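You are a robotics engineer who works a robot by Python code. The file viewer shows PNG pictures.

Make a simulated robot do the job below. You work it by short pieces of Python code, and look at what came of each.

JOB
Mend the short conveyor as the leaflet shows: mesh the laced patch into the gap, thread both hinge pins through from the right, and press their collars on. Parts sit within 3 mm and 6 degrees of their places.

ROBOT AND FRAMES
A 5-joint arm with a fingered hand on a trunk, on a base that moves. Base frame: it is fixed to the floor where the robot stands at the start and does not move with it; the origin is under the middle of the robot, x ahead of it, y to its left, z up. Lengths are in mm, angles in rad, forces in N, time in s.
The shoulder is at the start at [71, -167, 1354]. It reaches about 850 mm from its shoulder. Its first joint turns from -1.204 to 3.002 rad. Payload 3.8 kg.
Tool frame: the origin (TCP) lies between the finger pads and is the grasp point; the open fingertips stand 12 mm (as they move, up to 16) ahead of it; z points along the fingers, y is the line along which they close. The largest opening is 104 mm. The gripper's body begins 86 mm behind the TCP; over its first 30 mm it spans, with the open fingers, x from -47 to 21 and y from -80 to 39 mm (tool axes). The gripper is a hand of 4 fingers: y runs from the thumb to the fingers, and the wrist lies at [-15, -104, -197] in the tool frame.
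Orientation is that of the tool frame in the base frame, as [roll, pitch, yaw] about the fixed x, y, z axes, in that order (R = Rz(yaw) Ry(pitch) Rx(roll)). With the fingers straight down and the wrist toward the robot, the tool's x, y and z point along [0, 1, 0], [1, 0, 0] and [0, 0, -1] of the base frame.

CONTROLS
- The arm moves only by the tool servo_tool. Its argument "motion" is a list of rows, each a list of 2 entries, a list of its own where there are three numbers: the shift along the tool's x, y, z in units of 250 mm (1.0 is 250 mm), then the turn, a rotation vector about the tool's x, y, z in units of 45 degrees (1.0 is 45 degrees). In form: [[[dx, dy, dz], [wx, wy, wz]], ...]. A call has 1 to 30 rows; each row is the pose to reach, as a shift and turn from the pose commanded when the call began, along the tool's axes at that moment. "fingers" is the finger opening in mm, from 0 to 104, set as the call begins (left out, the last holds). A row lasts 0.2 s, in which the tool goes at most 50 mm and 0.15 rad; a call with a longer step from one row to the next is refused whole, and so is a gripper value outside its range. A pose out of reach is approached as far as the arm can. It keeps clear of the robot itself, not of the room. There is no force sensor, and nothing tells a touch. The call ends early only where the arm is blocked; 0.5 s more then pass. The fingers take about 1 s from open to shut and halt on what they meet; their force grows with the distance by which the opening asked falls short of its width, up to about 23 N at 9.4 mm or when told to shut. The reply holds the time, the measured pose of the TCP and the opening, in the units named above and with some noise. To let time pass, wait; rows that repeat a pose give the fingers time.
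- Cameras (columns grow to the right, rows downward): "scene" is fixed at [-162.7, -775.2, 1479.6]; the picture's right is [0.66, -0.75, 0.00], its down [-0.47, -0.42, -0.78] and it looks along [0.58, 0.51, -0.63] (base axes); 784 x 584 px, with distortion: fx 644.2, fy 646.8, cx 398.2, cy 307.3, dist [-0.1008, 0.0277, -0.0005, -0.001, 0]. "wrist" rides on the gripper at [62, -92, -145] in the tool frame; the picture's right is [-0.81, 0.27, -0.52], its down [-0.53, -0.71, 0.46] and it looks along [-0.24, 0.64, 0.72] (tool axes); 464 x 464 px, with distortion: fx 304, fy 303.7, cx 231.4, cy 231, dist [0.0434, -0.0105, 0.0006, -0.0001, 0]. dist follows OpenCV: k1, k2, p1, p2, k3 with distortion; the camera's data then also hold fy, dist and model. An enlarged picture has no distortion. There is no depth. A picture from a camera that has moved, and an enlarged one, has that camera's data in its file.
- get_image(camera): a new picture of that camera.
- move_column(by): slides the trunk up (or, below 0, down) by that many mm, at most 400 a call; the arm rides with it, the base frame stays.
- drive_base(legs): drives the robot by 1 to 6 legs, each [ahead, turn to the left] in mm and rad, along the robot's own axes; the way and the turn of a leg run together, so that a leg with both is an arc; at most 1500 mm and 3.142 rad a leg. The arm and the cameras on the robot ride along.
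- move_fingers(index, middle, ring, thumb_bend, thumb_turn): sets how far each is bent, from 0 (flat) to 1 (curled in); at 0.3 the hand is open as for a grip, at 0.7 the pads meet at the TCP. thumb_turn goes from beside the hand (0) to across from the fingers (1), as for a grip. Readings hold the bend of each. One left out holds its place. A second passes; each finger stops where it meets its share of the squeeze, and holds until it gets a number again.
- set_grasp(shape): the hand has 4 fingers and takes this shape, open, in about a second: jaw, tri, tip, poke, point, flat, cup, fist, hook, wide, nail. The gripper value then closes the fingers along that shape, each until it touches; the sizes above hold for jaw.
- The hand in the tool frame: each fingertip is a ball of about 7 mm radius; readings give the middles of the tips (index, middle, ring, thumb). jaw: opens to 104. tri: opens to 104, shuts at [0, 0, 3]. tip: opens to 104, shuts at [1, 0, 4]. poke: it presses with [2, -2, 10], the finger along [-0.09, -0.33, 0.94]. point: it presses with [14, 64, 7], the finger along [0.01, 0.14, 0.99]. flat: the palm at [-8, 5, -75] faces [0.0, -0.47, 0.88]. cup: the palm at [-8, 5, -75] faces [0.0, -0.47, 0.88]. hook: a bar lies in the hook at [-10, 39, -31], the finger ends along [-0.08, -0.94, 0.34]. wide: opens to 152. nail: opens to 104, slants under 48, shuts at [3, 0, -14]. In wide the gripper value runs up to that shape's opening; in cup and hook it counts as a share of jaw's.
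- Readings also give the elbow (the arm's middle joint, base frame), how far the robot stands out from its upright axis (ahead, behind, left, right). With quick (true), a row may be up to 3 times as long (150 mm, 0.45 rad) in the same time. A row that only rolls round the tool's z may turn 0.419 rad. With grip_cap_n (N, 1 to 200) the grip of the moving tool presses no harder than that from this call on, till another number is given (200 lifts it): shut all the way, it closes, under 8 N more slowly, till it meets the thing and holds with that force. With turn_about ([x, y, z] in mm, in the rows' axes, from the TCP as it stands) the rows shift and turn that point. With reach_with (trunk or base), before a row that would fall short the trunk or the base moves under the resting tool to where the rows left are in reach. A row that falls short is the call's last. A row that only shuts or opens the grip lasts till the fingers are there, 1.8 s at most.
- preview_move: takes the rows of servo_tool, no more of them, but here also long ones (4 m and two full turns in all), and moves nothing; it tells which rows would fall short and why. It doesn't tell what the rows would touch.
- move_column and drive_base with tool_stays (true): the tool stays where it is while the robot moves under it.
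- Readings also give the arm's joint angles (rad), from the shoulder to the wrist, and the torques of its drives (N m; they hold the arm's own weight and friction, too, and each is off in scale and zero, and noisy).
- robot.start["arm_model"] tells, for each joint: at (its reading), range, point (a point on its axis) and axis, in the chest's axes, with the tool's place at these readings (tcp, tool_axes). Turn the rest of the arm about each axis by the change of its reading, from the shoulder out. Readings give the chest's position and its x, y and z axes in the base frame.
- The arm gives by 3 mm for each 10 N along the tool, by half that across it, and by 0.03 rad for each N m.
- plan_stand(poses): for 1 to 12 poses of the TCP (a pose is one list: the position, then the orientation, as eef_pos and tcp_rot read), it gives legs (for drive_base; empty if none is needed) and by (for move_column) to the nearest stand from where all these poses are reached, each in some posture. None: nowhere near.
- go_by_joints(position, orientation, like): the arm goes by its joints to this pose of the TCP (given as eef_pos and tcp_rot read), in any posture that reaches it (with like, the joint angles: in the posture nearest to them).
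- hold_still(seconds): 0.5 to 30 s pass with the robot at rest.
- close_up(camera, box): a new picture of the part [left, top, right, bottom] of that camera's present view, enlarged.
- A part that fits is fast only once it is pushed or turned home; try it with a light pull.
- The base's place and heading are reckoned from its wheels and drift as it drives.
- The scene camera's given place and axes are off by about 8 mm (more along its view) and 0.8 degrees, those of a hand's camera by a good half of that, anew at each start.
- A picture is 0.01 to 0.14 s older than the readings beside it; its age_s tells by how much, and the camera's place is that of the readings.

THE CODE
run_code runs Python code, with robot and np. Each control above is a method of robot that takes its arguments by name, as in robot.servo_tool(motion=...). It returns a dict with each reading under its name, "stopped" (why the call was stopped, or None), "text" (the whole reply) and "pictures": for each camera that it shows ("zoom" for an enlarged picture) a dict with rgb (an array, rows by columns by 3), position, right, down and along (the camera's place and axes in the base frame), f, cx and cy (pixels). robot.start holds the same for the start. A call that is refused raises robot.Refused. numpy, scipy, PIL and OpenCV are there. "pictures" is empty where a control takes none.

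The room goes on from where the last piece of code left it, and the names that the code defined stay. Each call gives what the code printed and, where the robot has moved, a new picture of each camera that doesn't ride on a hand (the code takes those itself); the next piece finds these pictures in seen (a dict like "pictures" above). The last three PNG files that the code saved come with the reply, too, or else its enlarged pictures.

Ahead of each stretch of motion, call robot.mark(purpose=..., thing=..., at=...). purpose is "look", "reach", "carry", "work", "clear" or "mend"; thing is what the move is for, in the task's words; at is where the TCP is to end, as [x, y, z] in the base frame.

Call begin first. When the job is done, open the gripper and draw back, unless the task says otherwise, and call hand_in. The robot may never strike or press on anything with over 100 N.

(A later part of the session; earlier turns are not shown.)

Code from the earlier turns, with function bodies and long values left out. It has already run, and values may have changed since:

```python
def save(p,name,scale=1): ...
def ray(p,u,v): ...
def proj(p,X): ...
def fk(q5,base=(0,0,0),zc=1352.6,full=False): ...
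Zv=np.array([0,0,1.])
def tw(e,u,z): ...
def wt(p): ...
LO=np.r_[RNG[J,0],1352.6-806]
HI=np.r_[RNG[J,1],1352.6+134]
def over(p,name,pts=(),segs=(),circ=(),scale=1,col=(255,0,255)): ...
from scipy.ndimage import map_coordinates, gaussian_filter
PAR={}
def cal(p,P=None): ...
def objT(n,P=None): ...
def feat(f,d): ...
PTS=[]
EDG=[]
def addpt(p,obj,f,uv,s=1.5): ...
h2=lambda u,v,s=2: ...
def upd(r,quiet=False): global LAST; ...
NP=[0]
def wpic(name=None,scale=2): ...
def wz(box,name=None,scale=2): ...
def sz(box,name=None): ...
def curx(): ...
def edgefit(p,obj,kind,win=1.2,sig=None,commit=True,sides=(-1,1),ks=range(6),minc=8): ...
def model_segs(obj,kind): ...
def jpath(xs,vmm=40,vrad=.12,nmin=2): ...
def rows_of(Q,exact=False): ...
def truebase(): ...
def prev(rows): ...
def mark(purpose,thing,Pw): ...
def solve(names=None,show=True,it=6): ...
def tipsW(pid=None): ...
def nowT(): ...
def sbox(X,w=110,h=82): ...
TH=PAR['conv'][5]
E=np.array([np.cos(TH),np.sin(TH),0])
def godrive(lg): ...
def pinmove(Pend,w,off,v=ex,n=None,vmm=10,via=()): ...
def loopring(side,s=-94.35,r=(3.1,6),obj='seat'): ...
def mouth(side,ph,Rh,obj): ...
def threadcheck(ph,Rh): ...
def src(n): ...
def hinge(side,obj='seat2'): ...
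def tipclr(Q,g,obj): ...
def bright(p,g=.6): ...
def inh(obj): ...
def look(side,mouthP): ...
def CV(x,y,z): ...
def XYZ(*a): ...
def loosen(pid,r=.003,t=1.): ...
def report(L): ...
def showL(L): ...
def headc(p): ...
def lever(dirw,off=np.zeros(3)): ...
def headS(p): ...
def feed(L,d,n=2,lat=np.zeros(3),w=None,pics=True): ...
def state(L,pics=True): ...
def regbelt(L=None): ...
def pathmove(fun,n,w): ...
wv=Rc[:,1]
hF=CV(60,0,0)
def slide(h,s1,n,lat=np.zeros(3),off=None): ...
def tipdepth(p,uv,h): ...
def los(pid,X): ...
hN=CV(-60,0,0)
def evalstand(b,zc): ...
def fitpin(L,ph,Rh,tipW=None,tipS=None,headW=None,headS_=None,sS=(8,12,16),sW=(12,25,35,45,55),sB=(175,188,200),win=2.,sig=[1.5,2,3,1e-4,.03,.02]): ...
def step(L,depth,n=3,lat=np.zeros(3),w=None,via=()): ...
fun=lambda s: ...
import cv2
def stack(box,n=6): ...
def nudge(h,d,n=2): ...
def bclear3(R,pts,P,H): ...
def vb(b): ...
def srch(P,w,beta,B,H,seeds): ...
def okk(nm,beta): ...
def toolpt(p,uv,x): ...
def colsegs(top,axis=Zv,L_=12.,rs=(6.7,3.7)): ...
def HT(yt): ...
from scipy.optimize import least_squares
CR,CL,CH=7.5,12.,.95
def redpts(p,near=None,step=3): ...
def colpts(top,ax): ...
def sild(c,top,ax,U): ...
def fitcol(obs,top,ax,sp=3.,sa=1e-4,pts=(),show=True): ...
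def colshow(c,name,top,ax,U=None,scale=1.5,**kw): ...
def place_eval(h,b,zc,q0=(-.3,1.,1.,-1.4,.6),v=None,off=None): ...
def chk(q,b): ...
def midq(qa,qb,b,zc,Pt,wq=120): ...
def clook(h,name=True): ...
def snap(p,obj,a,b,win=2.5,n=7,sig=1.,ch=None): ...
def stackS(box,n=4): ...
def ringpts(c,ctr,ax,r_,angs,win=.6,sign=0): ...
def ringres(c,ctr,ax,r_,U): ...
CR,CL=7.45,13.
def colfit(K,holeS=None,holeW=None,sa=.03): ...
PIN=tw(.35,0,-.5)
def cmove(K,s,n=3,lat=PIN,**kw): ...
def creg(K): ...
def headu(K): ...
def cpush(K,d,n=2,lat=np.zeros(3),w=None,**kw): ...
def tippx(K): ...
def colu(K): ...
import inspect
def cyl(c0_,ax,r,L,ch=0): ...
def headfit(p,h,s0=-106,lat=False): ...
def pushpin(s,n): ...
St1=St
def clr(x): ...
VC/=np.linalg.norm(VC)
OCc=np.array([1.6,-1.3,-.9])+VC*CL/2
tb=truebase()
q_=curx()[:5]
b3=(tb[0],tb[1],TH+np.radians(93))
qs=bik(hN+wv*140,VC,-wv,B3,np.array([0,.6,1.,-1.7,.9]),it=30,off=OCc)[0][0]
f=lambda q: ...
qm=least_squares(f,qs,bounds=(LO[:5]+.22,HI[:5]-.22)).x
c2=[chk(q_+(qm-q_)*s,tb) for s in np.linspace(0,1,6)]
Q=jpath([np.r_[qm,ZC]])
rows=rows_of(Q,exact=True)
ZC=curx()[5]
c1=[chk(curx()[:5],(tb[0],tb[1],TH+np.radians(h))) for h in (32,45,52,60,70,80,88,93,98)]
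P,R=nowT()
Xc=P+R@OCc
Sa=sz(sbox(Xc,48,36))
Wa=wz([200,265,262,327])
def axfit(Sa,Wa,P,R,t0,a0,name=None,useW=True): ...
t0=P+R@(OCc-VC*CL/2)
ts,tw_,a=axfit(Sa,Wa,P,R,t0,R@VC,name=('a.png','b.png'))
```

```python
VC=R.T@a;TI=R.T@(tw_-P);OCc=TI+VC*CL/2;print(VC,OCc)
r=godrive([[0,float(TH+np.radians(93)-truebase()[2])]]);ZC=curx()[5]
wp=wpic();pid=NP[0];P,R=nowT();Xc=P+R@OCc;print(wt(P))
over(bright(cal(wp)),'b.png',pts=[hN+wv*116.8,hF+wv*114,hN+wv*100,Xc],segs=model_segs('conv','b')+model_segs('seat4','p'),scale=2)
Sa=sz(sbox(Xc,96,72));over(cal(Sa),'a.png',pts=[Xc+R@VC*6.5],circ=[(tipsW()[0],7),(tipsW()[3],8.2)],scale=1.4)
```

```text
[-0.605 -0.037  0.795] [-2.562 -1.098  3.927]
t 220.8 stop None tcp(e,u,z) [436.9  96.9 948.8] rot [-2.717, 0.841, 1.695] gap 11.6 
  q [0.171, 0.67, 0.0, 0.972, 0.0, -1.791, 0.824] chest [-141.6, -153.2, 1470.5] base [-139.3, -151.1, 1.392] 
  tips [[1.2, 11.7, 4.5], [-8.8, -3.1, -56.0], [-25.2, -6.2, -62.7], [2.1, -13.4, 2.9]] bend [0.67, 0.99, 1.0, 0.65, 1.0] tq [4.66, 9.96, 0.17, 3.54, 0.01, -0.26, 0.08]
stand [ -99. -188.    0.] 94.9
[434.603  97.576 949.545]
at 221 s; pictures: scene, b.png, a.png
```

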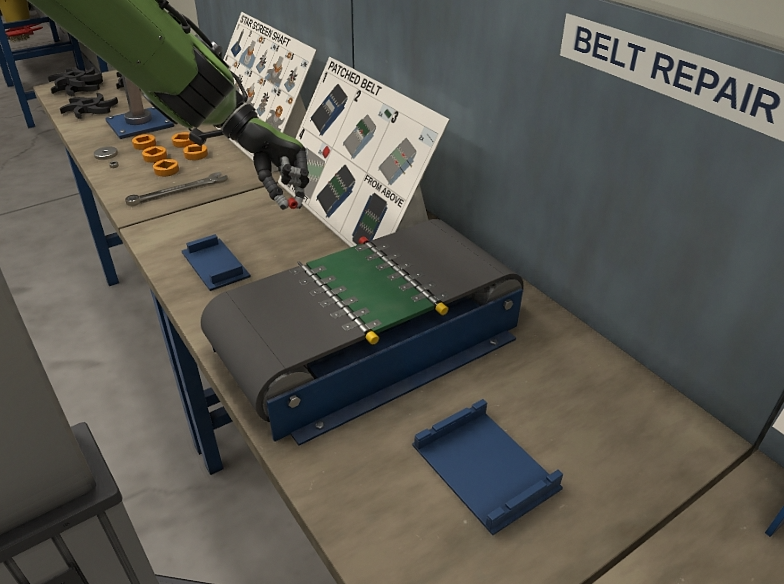

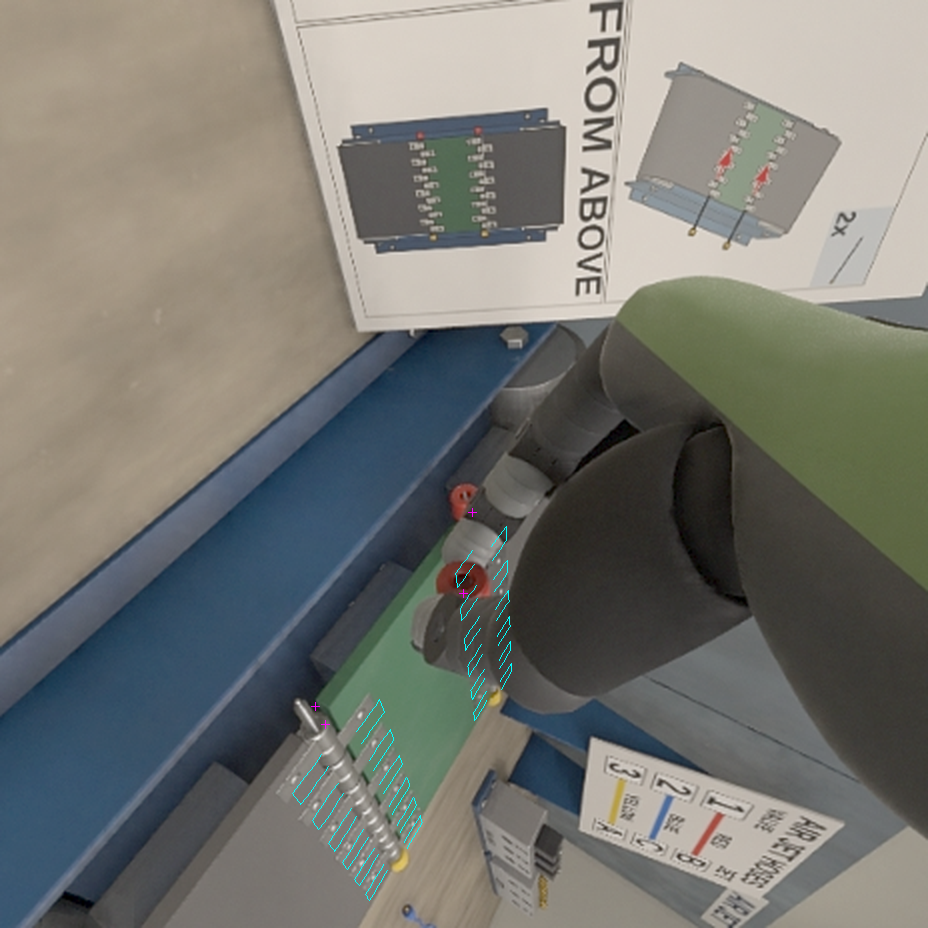

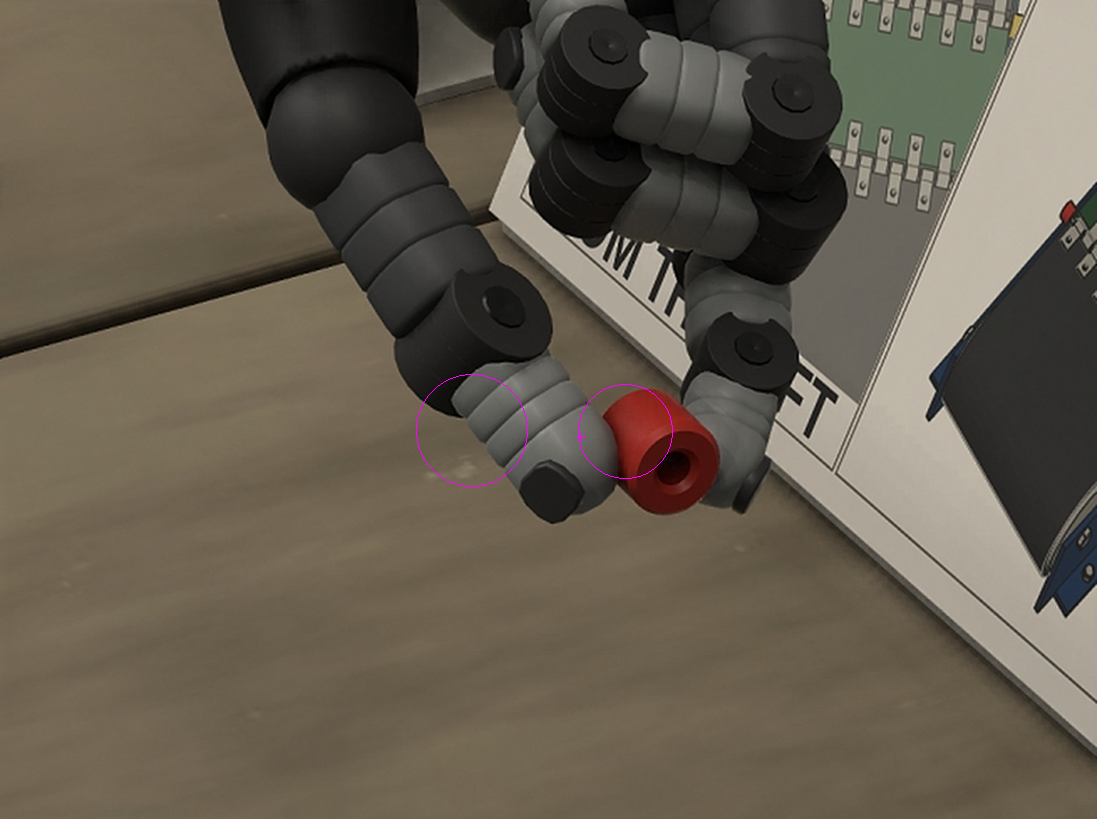

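```python
tc,Rcv=objT('conv');L_=lambda X:XYZ(*(Rcv.T@(X-tc)))
addpt(Sa,('tool',pid),XYZ(*(TI+VC*CL)),h2(678,471,1.4),3.)
for X,uv in((hN+wv*116.8+PIN,(299,704)),(hF+wv*113.8+PIN,(461,497)),(hN-wv*106.3+PIN,(400,858)),(hF-wv*108+PIN,(494,697))): addpt(wp,'conv',L_(X),h2(*uv),1.5)
solve(['st6','pn%d'%pid],show=['st6'])
Zs=[wz([130,330,220,420]),wz([140,374,230,464])]
for w in (2,1.2):
    EDG[:]=[e for e in EDG if not any(e[0] is z for z in Zs)]
    n=sum(len(edgefit(z,'conv','b',win=w))+len(edgefit(z,'seat4','p',win=w)) for z in Zs);solve(['st6','pn%d'%pid],show=['st6','pn%d'%pid]);print(n)
over(bright(cal(Zs[0])),'b.png',pts=[hN+wv*116.8+PIN],segs=model_segs('conv','b')+model_segs('seat4','p'),scale=2)
tb=truebase();P,R=nowT();print(wt([tb[0],tb[1],0]),np.degrees(tb[2]-TH),wt(P+R@OCc-hN))
Sb=sz(sbox(P+R@OCc,48,36));Wb=wz([200,265,262,327]);ts,tw_,a=axfit(Sb,Wb,P,R,P+R@TI,R@VC,name=('a.png','c.png'))
```

```text
rms 0.8 n 10 max 1.5
st6 [-1.2188, -3.0282, -0.021] +- [1.03, 3.55, 0.005]
rms 0.57 n 56 max 1.6
st6 [-2.2065, -2.533, -0.0219] +- [0.854, 1.527, 0.002]
pn95 [0.003, 0.0001, -0.0001, -0.0006, 0.0013, 0.1629] +- [0.001, 0.002, 0.002, 0.6, 0.6, 0.342]
23
rms 0.61 n 114 max 1.6
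st6 [-2.1655, -2.1512, -0.0222] +- [0.84, 1.354, 0.002]
pn95 [0.0028, 0.0002, -0.0001, -0.0006, 0.0019, 0.2221] +- [0.001, 0.001, 0.002, 0.6, 0.6, 0.287]
52
[ -99.837 -186.642    0.   ] 93.13792824255033 [ 32.989 191.209  61.221]
inl [(84, 140), (27, 37), (24, 31), (79, 182), (29, 40), (27, 28)] sd [0.897 1.087 0.767 0.095 0.395 0.159 0.005 0.005]
top tool S [ 0.85 -0.51 -0.42] W [ 1.33 -0.68 -1.46] axis tool [-0.604 -0.038  0.796] world [-0.014 -1.    -0.023]
at 221 s; pictures: b.png, a.png, c.png
```

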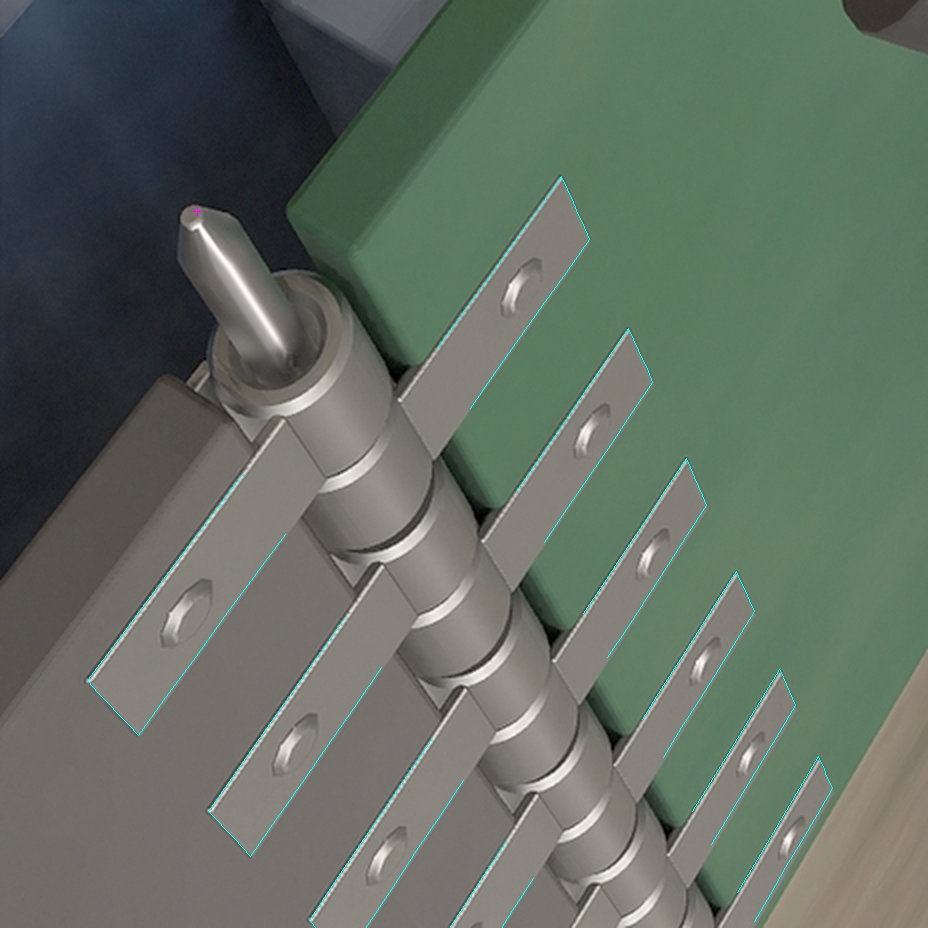

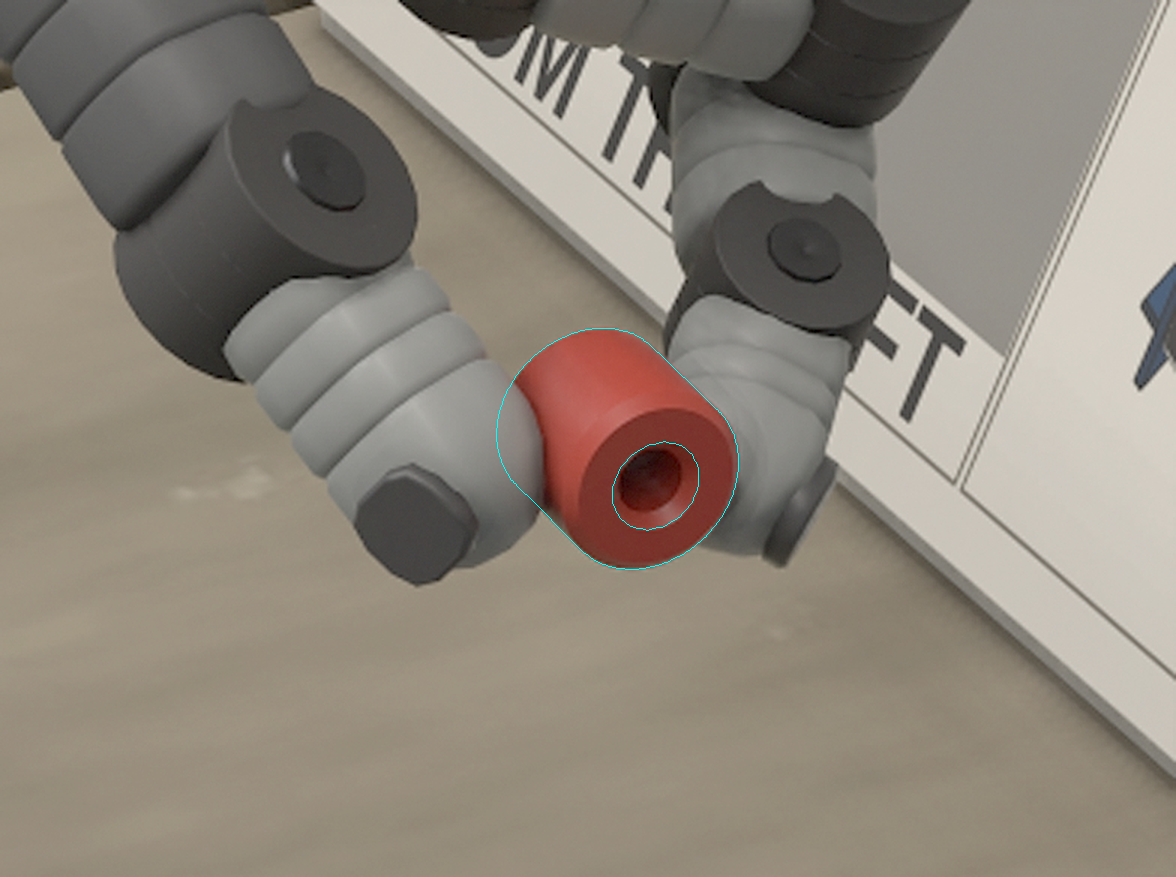

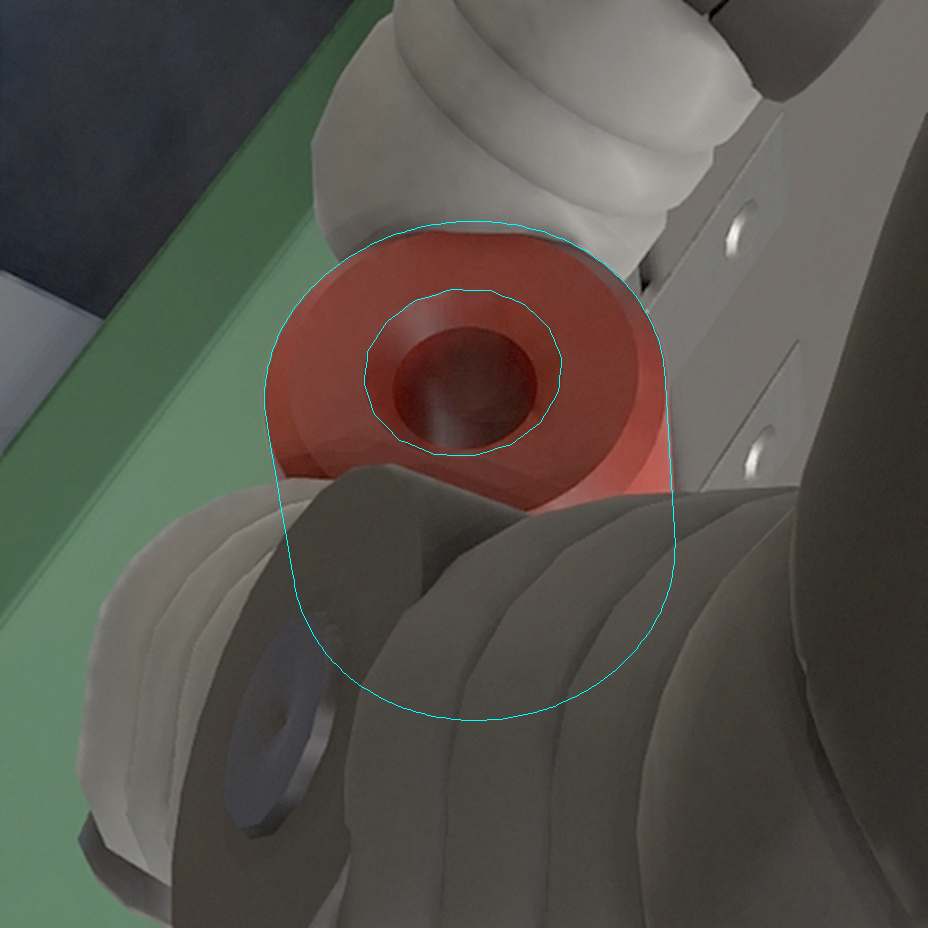

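```python
def tri2(obs):
    A=np.zeros((3,3));b=np.zeros(3)
    for p_,uv in obs:
        o,d=ray(cal(p_),*uv);M=np.eye(3)-np.outer(d,d);A+=M;b+=M@o
    X=np.linalg.solve(A,b);return X,[round(float(np.linalg.norm(np.cross(X-ray(cal(p_),*uv)[0],ray(cal(p_),*uv)[1]))),2) for p_,uv in obs]
St=sz(sbox(hN+wv*112,24,18));save(bright(St),'c.png')
X,res=tri2([(Zs[0],h2(192,216)),(St1,(346,258))]);print('tip',wt(X-hN).round(2),res,wt(wv))
VC=R.T@a;TI=R.T@(tw_-P)+np.array([-.1,.2,.4]);OCc=TI+VC*CL/2
rows,Q=pinmove(hN+wv*127+PIN,-wv,TI+VC*CL,v=VC,n=9,via=[hN+wv*145+Zv*10+E*5]);print([clr(q) for q in Q],prev(rows))
r=upd(robot.servo_tool(motion=rows));K=clook(hN);K['tI'],K['aI']=TI,VC
save(bright(K['Sc']),'a.png',1.5);over(bright(cal(K['wp'])),'b.png',pts=[hN+wv*116.8+PIN],segs=model_segs('conv','b')+model_segs('seat4','p'),scale=2)
```

```text
tip [  0.12 116.8   -0.55] [0.15, 0.15] [0.001 1.    0.   ]
n 9 end [   0.03    0.59    0.98   -1.7     0.91 1470.5 ] marg 0.22 z [-0.15 -0.8  -0.59]
[([438.0, 79.0, 944.0], 238, np.float64(104.1), np.float64(90.3)), ([434.0, 73.0, 937.0], 231, np.float64(96.7), np.float64(83.0)), ([430.0, 67.0, 929.0], 224, np.float64(87.8), np.float64(74.0)), ([425.0, 60.0, 920.0], 216, np.float64(78.3), np.float64(64.5)), ([419.0, 52.0, 910.0], 208, np.float64(69.1), np.float64(55.5)), ([414.0, 45.0, 901.0], 200, np.float64(59.9), np.float64(46.8)), ([411.0, 37.0, 894.0], 191, np.float64(49.3), np.float64(36.2)), ([409.0, 29.0, 889.0], 184, np.float64(40.5), np.float64(27.4)), ([407.0, 24.0, 887.0], 179, np.float64(34.7), np.float64(21.7))] every row is in reach
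t 223.0 stop None tcp(e,u,z) [404.8  38.  887. ] rot [-2.679, 0.855, 1.736] gap 11.4 
  q [0.03, 0.59, 0.0, 0.981, 0.0, -1.696, 0.913] chest [-141.5, -153.7, 1470.5] base [-139.3, -151.1, 1.392] 
  tips [[1.3, 10.8, 3.2], [-8.8, -3.1, -56.0], [-25.2, -6.2, -62.7], [0.7, -14.4, 3.0]] bend [0.67, 0.99, 1.0, 0.66, 1.0] tq [2.97, 8.53, 0.14, 3.58, 0.02, -0.43, 0.09]
at 223 s; pictures: scene, c.png, a.png, b.png
```

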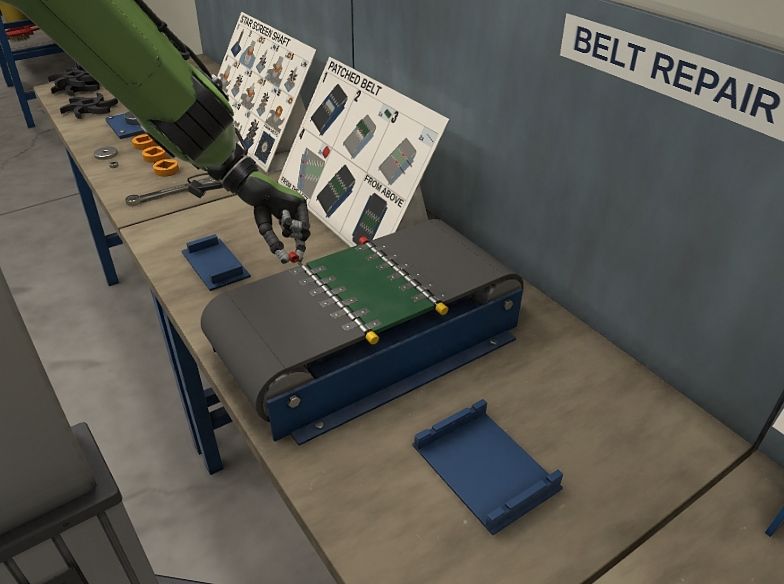

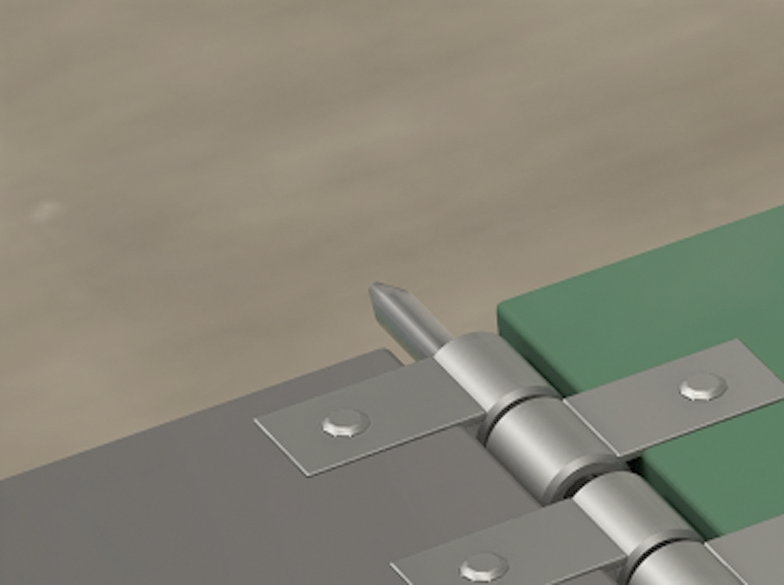

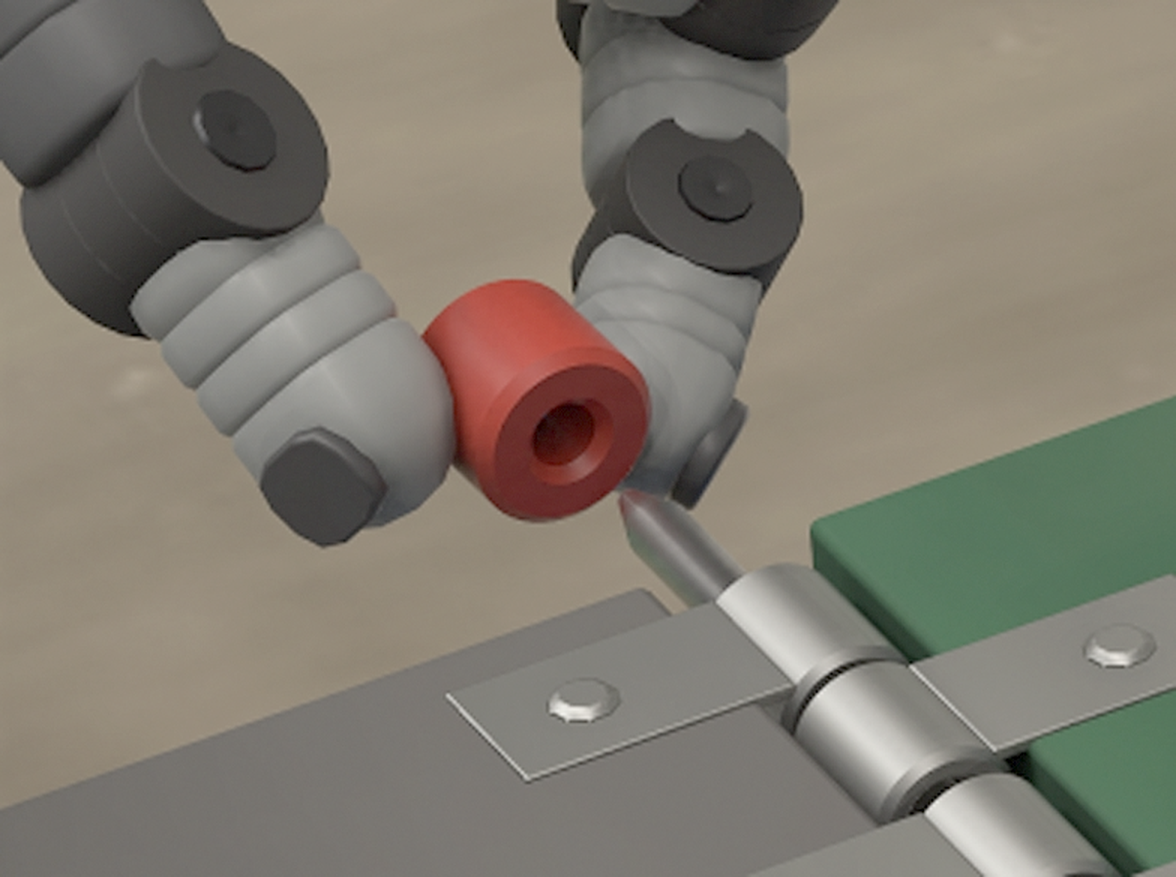

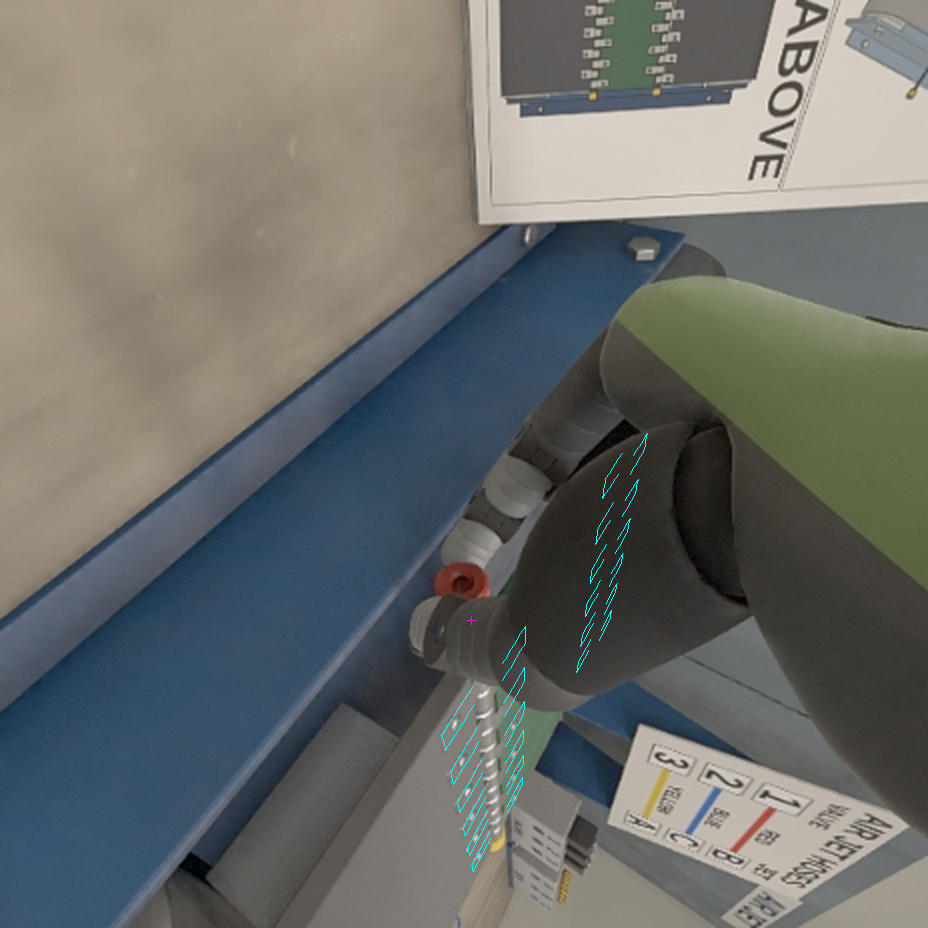

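```python
def cmeas(K,names=('a.png','c.png'),sW=1.5):
    global TI,VC,OCc
    pid=K['pid'];loosen(pid,.003,1.2);Zs=[wz([200,340,280,420]),wz([205,380,285,460])];K['Zs']=Zs
    for w in (2,1.2):
        EDG[:]=[e for e in EDG if not any(e[0] is z for z in Zs)]
        n=sum(len(edgefit(z,'conv','b',win=w,sides=(-1,)))+len(edgefit(z,'seat4','p',win=w,sides=(-1,),ks=range(4))) for z in Zs);solve(['pn%d'%pid],show=False)
    creg(K);P,R=nowT();K['Wb']=wz([200,265,262,327]);K['Sc']=stackS(sbox(hN+wv*122,48,36),3)
    ts,tw_,a=axfit(K['Sc'],K['Wb'],P,R,P+R@TI,R@VC,name=names)
    cs,cw=cal(K['Sc']),cal(K['Wb']);X,res=tri2([(K['Sc'],proj(cs,ts+a*CL)[0]),(K['Wb'],proj(cw,tw_+a*CL)[0])])
    K['lead']=X;K['a']=a;K['aI']=R.T@a;K['tI']=R.T@(X-a*CL-P);TI,VC=K['tI'],K['aI'];OCc=TI+VC*CL/2
    print('edges',n,PAR['pn%d'%pid].round(3),'\nlead',wt(X-hN).round(2),'rear',wt(X-a*CL-hN).round(2),'res',res,'axis',wt(a).round(3),'tI',TI.round(2),'head',headu(K))
    over(bright(cal(Zs[0])),'b.png',segs=model_segs('conv','b')+model_segs('seat4','p'),scale=1.5)
cmeas(K)
```

```text
Traceback (most recent call last):
  File "code211", line 13, in <module>
    cmeas(K)
    ~~~~~^^^
  File "code211", line 6, in cmeas
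    n=sum(len(edgefit(z,'conv','b',win=w,sides=(-1,)))+len(edgefit(z,'seat4','p',win=w,sides=(-1,),ks=range(4))) for z in Zs);solve(['pn%d'%pid],show=False)
                                                                                                                              ~~~~~^^^^^^^^^^^^^^^^^^^^^^^^^
  File "code25", line 33, in solve
    rs=[gres(g,PAR) for g in G];of=np.cumsum([0]+[len(r) for r in rs]);r=np.concatenate(rs);Jm=np.zeros((len(r),ix[-1]))
                                                                         ~~~~~~~~~~~~~~^^^^
ValueError: need at least one array to concatenate
at 223 s; pictures: 877_zoom.png, 878_zoom.png
```

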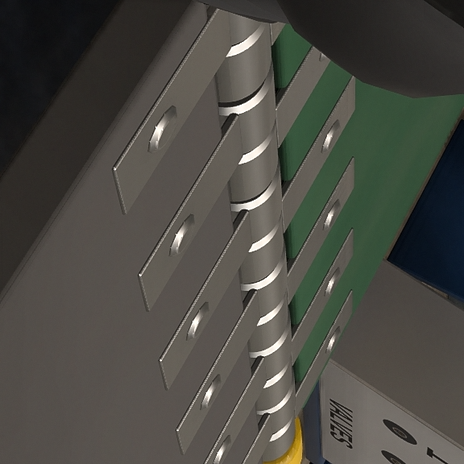

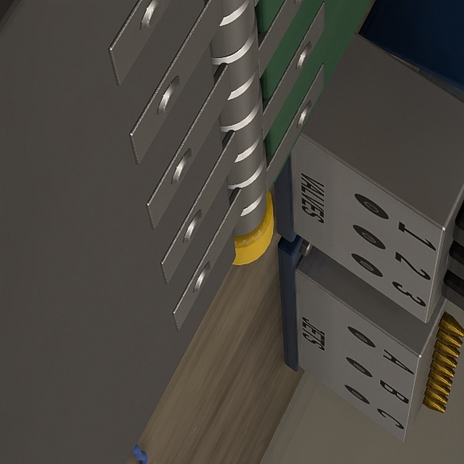

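```python
Zs=K['Zs'];tc,Rcv=objT('conv');tp_,Rp_=objT('seat4')
over(bright(cal(Zs[0])),'a.png',pts=[tc+Rcv@feat(('sc','b',-1,k,s),PAR['dim']) for k in range(6) for s in(1,-1)]+[tp_+Rp_@feat(('sc','p',-1,k,s),PAR['dim']) for k in range(6) for s in(1,-1)],scale=2)
print([proj(cal(Zs[0]),tc+Rcv@feat(('sc','b',-1,k,1),PAR['dim']))[0].round(1)*2 for k in range(6)])
print([proj(cal(Zs[0]),tp_+Rp_@feat(('sc','p',-1,k,1),PAR['dim']))[0].round(1)*2 for k in range(6)])
```

```text
[array([242. , 320.8]), array([291.2, 533.4]), array([330.8, 704. ]), array([363.2, 843.6]), array([390.2, 960.4]), array([ 413.2, 1059.2])]
[array([ 726. , -300.8]), array([721.2, -64.8]), array([717.2, 131.2]), array([713.8, 296.8]), array([711. , 438.6]), array([708.4, 561.2])]
at 223 s; pictures: a.png
```

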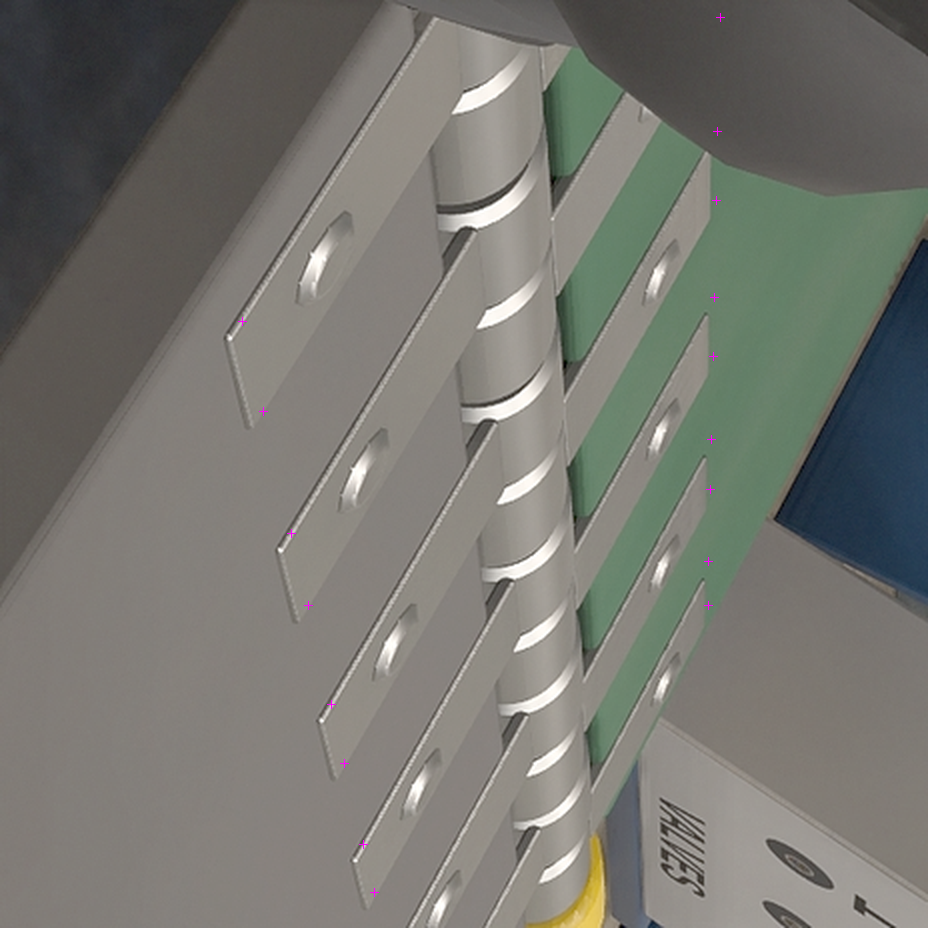

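```python
REF=[('conv',('sc','b',-1,0,1),(229,336)),('conv',('sc','b',-1,0,-1),(249,428)),('conv',('sc','b',-1,1,1),(280,549)),('conv',('sc','b',-1,1,-1),(297,621)),('conv',('sc','b',-1,2,1),(322,719)),('conv',('sc','b',-1,2,-1),(335,778)),('conv',('sc','b',-1,3,1),(355,858)),('seat4',('sc','p',-1,3,1),(707,313)),('seat4',('sc','p',-1,4,1),(705,455)),('seat4',('sc','p',-1,5,1),(703,578))]
ZREF=K['Zs'][0];gray=lambda p:gaussian_filter(p['rgb'].astype(np.float32).mean(2),.8)
def tmatch(Z,pred,uv0,hw=11,sw=16):
    T=cv2.getRectSubPix(gray(ZREF),(2*hw+1,2*hw+1),tuple(map(float,uv0)));c_=np.round(pred)
    if min(c_)<hw or max(c_)>464-hw: return None
    S=cv2.getRectSubPix(gray(Z),(2*(hw+sw)+1,)*2,tuple(map(float,c_)));m=cv2.matchTemplate(S,T,cv2.TM_CCOEFF_NORMED);j,i=np.unravel_index(m.argmax(),m.shape)
    if m.max()<.8 or not(0<i<2*sw and 0<j<2*sw): return None
    pk=lambda a,b,c:.5*(a-c)/(a-2*b+c);return c_+np.array([i-sw+pk(*m[j,i-1:i+2]),j-sw+pk(*m[j-1:j+2,i])])
def creg2(K):
    pid=K['pid'];loosen(pid,.003,1.2);tc,Rcv=objT('conv');u,v=proj(cal(K['wp']),tc+Rcv@feat(REF[0][1],PAR['dim']))[0]
    l,t=int(u-20),int(min(v-28,384));Z=K['Zk']=wz([l,t,l+80,t+80])
    for sw in (20,5):
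        PTS[:]=[a for a in PTS if a[0] is not Z];n=0
        for ob,f,uv in REF:
            t_,R_=objT(ob);q=tmatch(Z,proj(cal(Z),t_+R_@feat(f,PAR['dim']))[0],h2(*uv),sw=sw)
            if q is not None: addpt(Z,ob,f,q,1.);n+=1
        solve(['pn%d'%pid],show=['pn%d'%pid] if sw==5 else False)
    return n
def cmeas(K,names=('a.png','c.png')):
    global TI,VC,OCc
    pid=K['pid'];n=creg2(K);P,R=nowT();K['Wb']=wz([200,265,262,327]);K['Sc']=stackS(sbox(hN+wv*122,48,36),3)
    ts,tw_,a=axfit(K['Sc'],K['Wb'],P,R,P+R@TI,R@VC,name=names)
    cs,cw=cal(K['Sc']),cal(K['Wb']);X,res=tri2([(K['Sc'],proj(cs,ts+a*CL)[0]),(K['Wb'],proj(cw,tw_+a*CL)[0])])
    K['lead']=X;K['a']=a;K['aI']=R.T@a;K['tI']=R.T@(X-a*CL-P);TI,VC=K['tI'],K['aI'];OCc=TI+VC*CL/2
    print('points',n,'\nlead',wt(X-hN).round(2),'rear',wt(X-a*CL-hN).round(2),'res',res,'axis',wt(a).round(3),'tI',TI.round(2),'head',headu(K))
    over(bright(cal(K['Zk'])),'b.png',segs=model_segs('conv','b')+model_segs('seat4','p'),scale=1.5)
cmeas(K)
```

```text
rms 0.37 n 20 max 0.9
pn96 [0.0027, 0.0006, 0.0027, 0.4423, 0.811, 1.0514] +- [0.001, 0.002, 0.001, 0.228, 0.684, 0.359]
inl [(81, 141), (28, 41), (29, 33), (82, 183), (35, 38), (27, 32)] sd [0.85  1.043 0.882 0.094 0.391 0.152 0.005 0.005]
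top tool S [ 0.85 -0.48 -0.04] W [ 1.29 -1.38 -1.36] axis tool [-0.604 -0.001  0.797] world [ 0.031 -0.999 -0.012]
points 10 
lead [  0.16 126.37  -1.02] rear [ -0.25 139.36  -0.86] res [0.01, 0.01] axis [ 0.031 -0.999 -0.012] tI [ 0.66 -0.6   0.03] head (np.float64(-106.56), np.float64(0.33))
at 223 s; pictures: a.png, c.png, b.png
```

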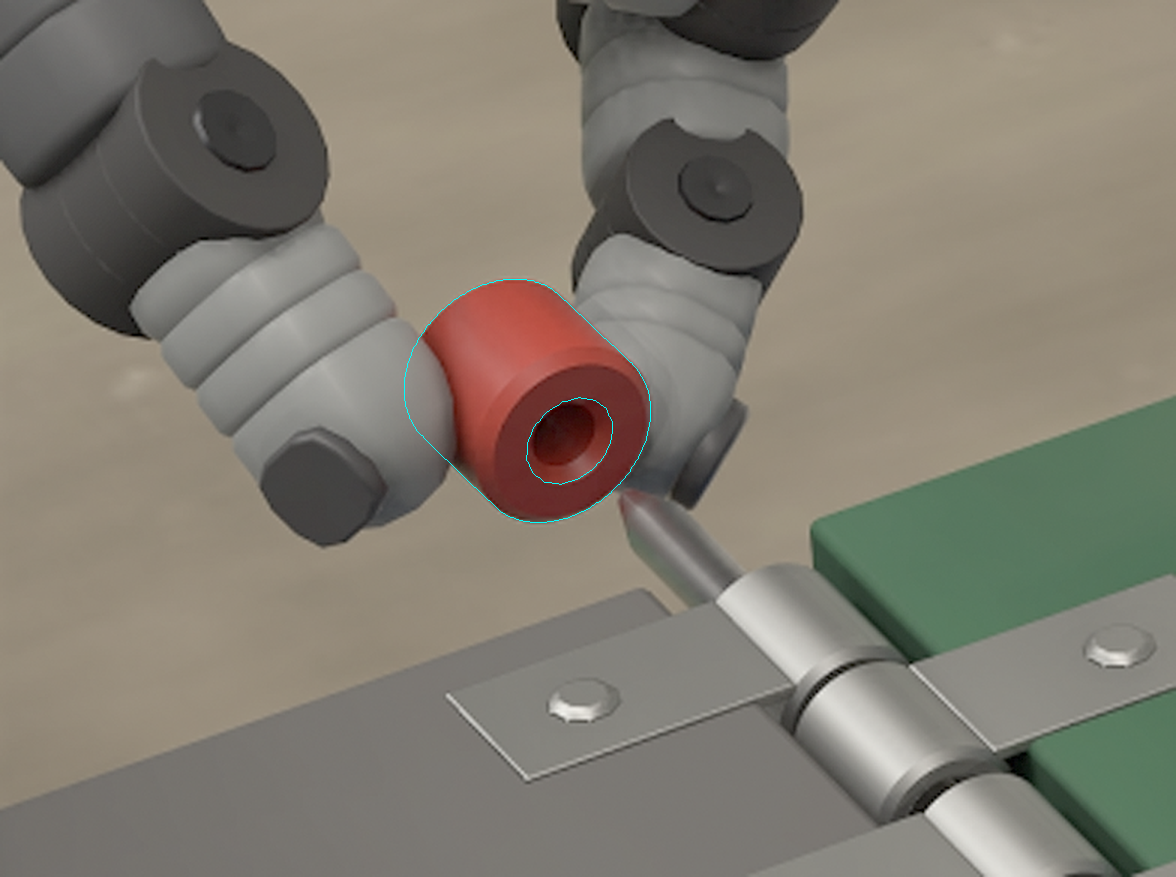

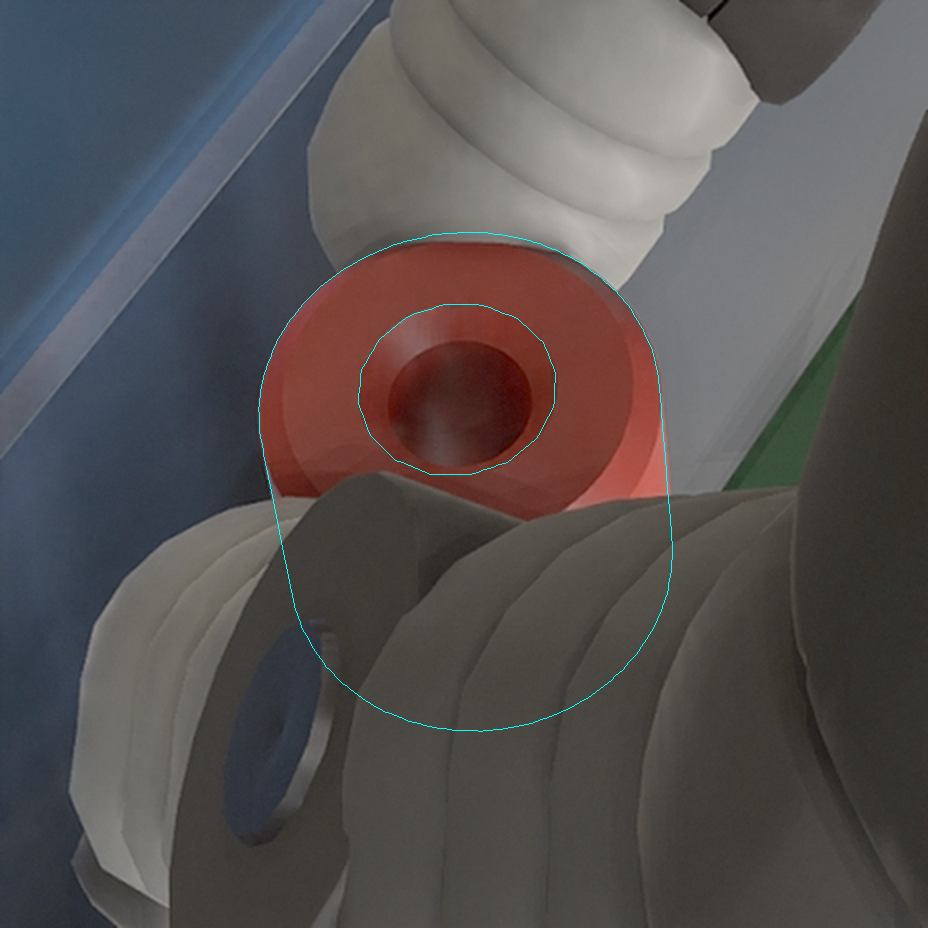

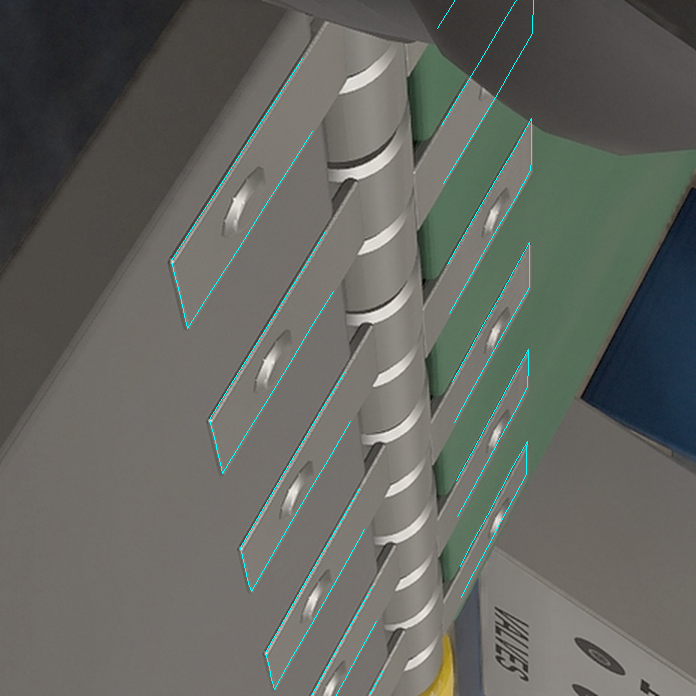

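```python
PINN=tw(.12,0,-.3)
mark('work','second collar',hN+wv*110)
K=cmove(K,115.0,n=3,lat=PINN);cmeas(K)
```

```text
n 3 end [   0.01    0.59    0.99   -1.72    0.95 1470.5 ] marg 0.29 z [-0.16 -0.8  -0.58]
t 224.1 None moved [  1.3 -11.8  -0.2] gap 11.4 [[1.3, 10.8, 3.2], [0.7, -14.4, 3.0]] [ 3.46  9.02  3.13 -0.32  0.  ]
rms 0.44 n 20 max 0.9
pn97 [0.0023, 0.0006, 0.0008, 0.5346, 0.2604, -0.1994] +- [0.001, 0.002, 0.001, 0.216, 0.667, 0.34]
inl [(71, 164), (28, 37), (22, 28), (79, 183), (29, 36), (25, 29)] sd [0.908 1.103 0.946 0.089 0.406 0.146 0.005 0.005]
top tool S [ 0.19 -1.2   0.05] W [ 1.2  -1.23 -1.17] axis tool [-0.607 -0.001  0.795] world [ 0.002 -1.     0.003]
points 10 
lead [  0.49 114.61  -0.54] rear [  0.46 127.61  -0.59] res [0.05, 0.05] axis [ 0.002 -1.     0.003] tI [ 0.83 -0.76 -0.26] head (np.float64(-106.56), np.float64(0.33))
at 224 s; pictures: scene, a.png, c.png, b.png
```

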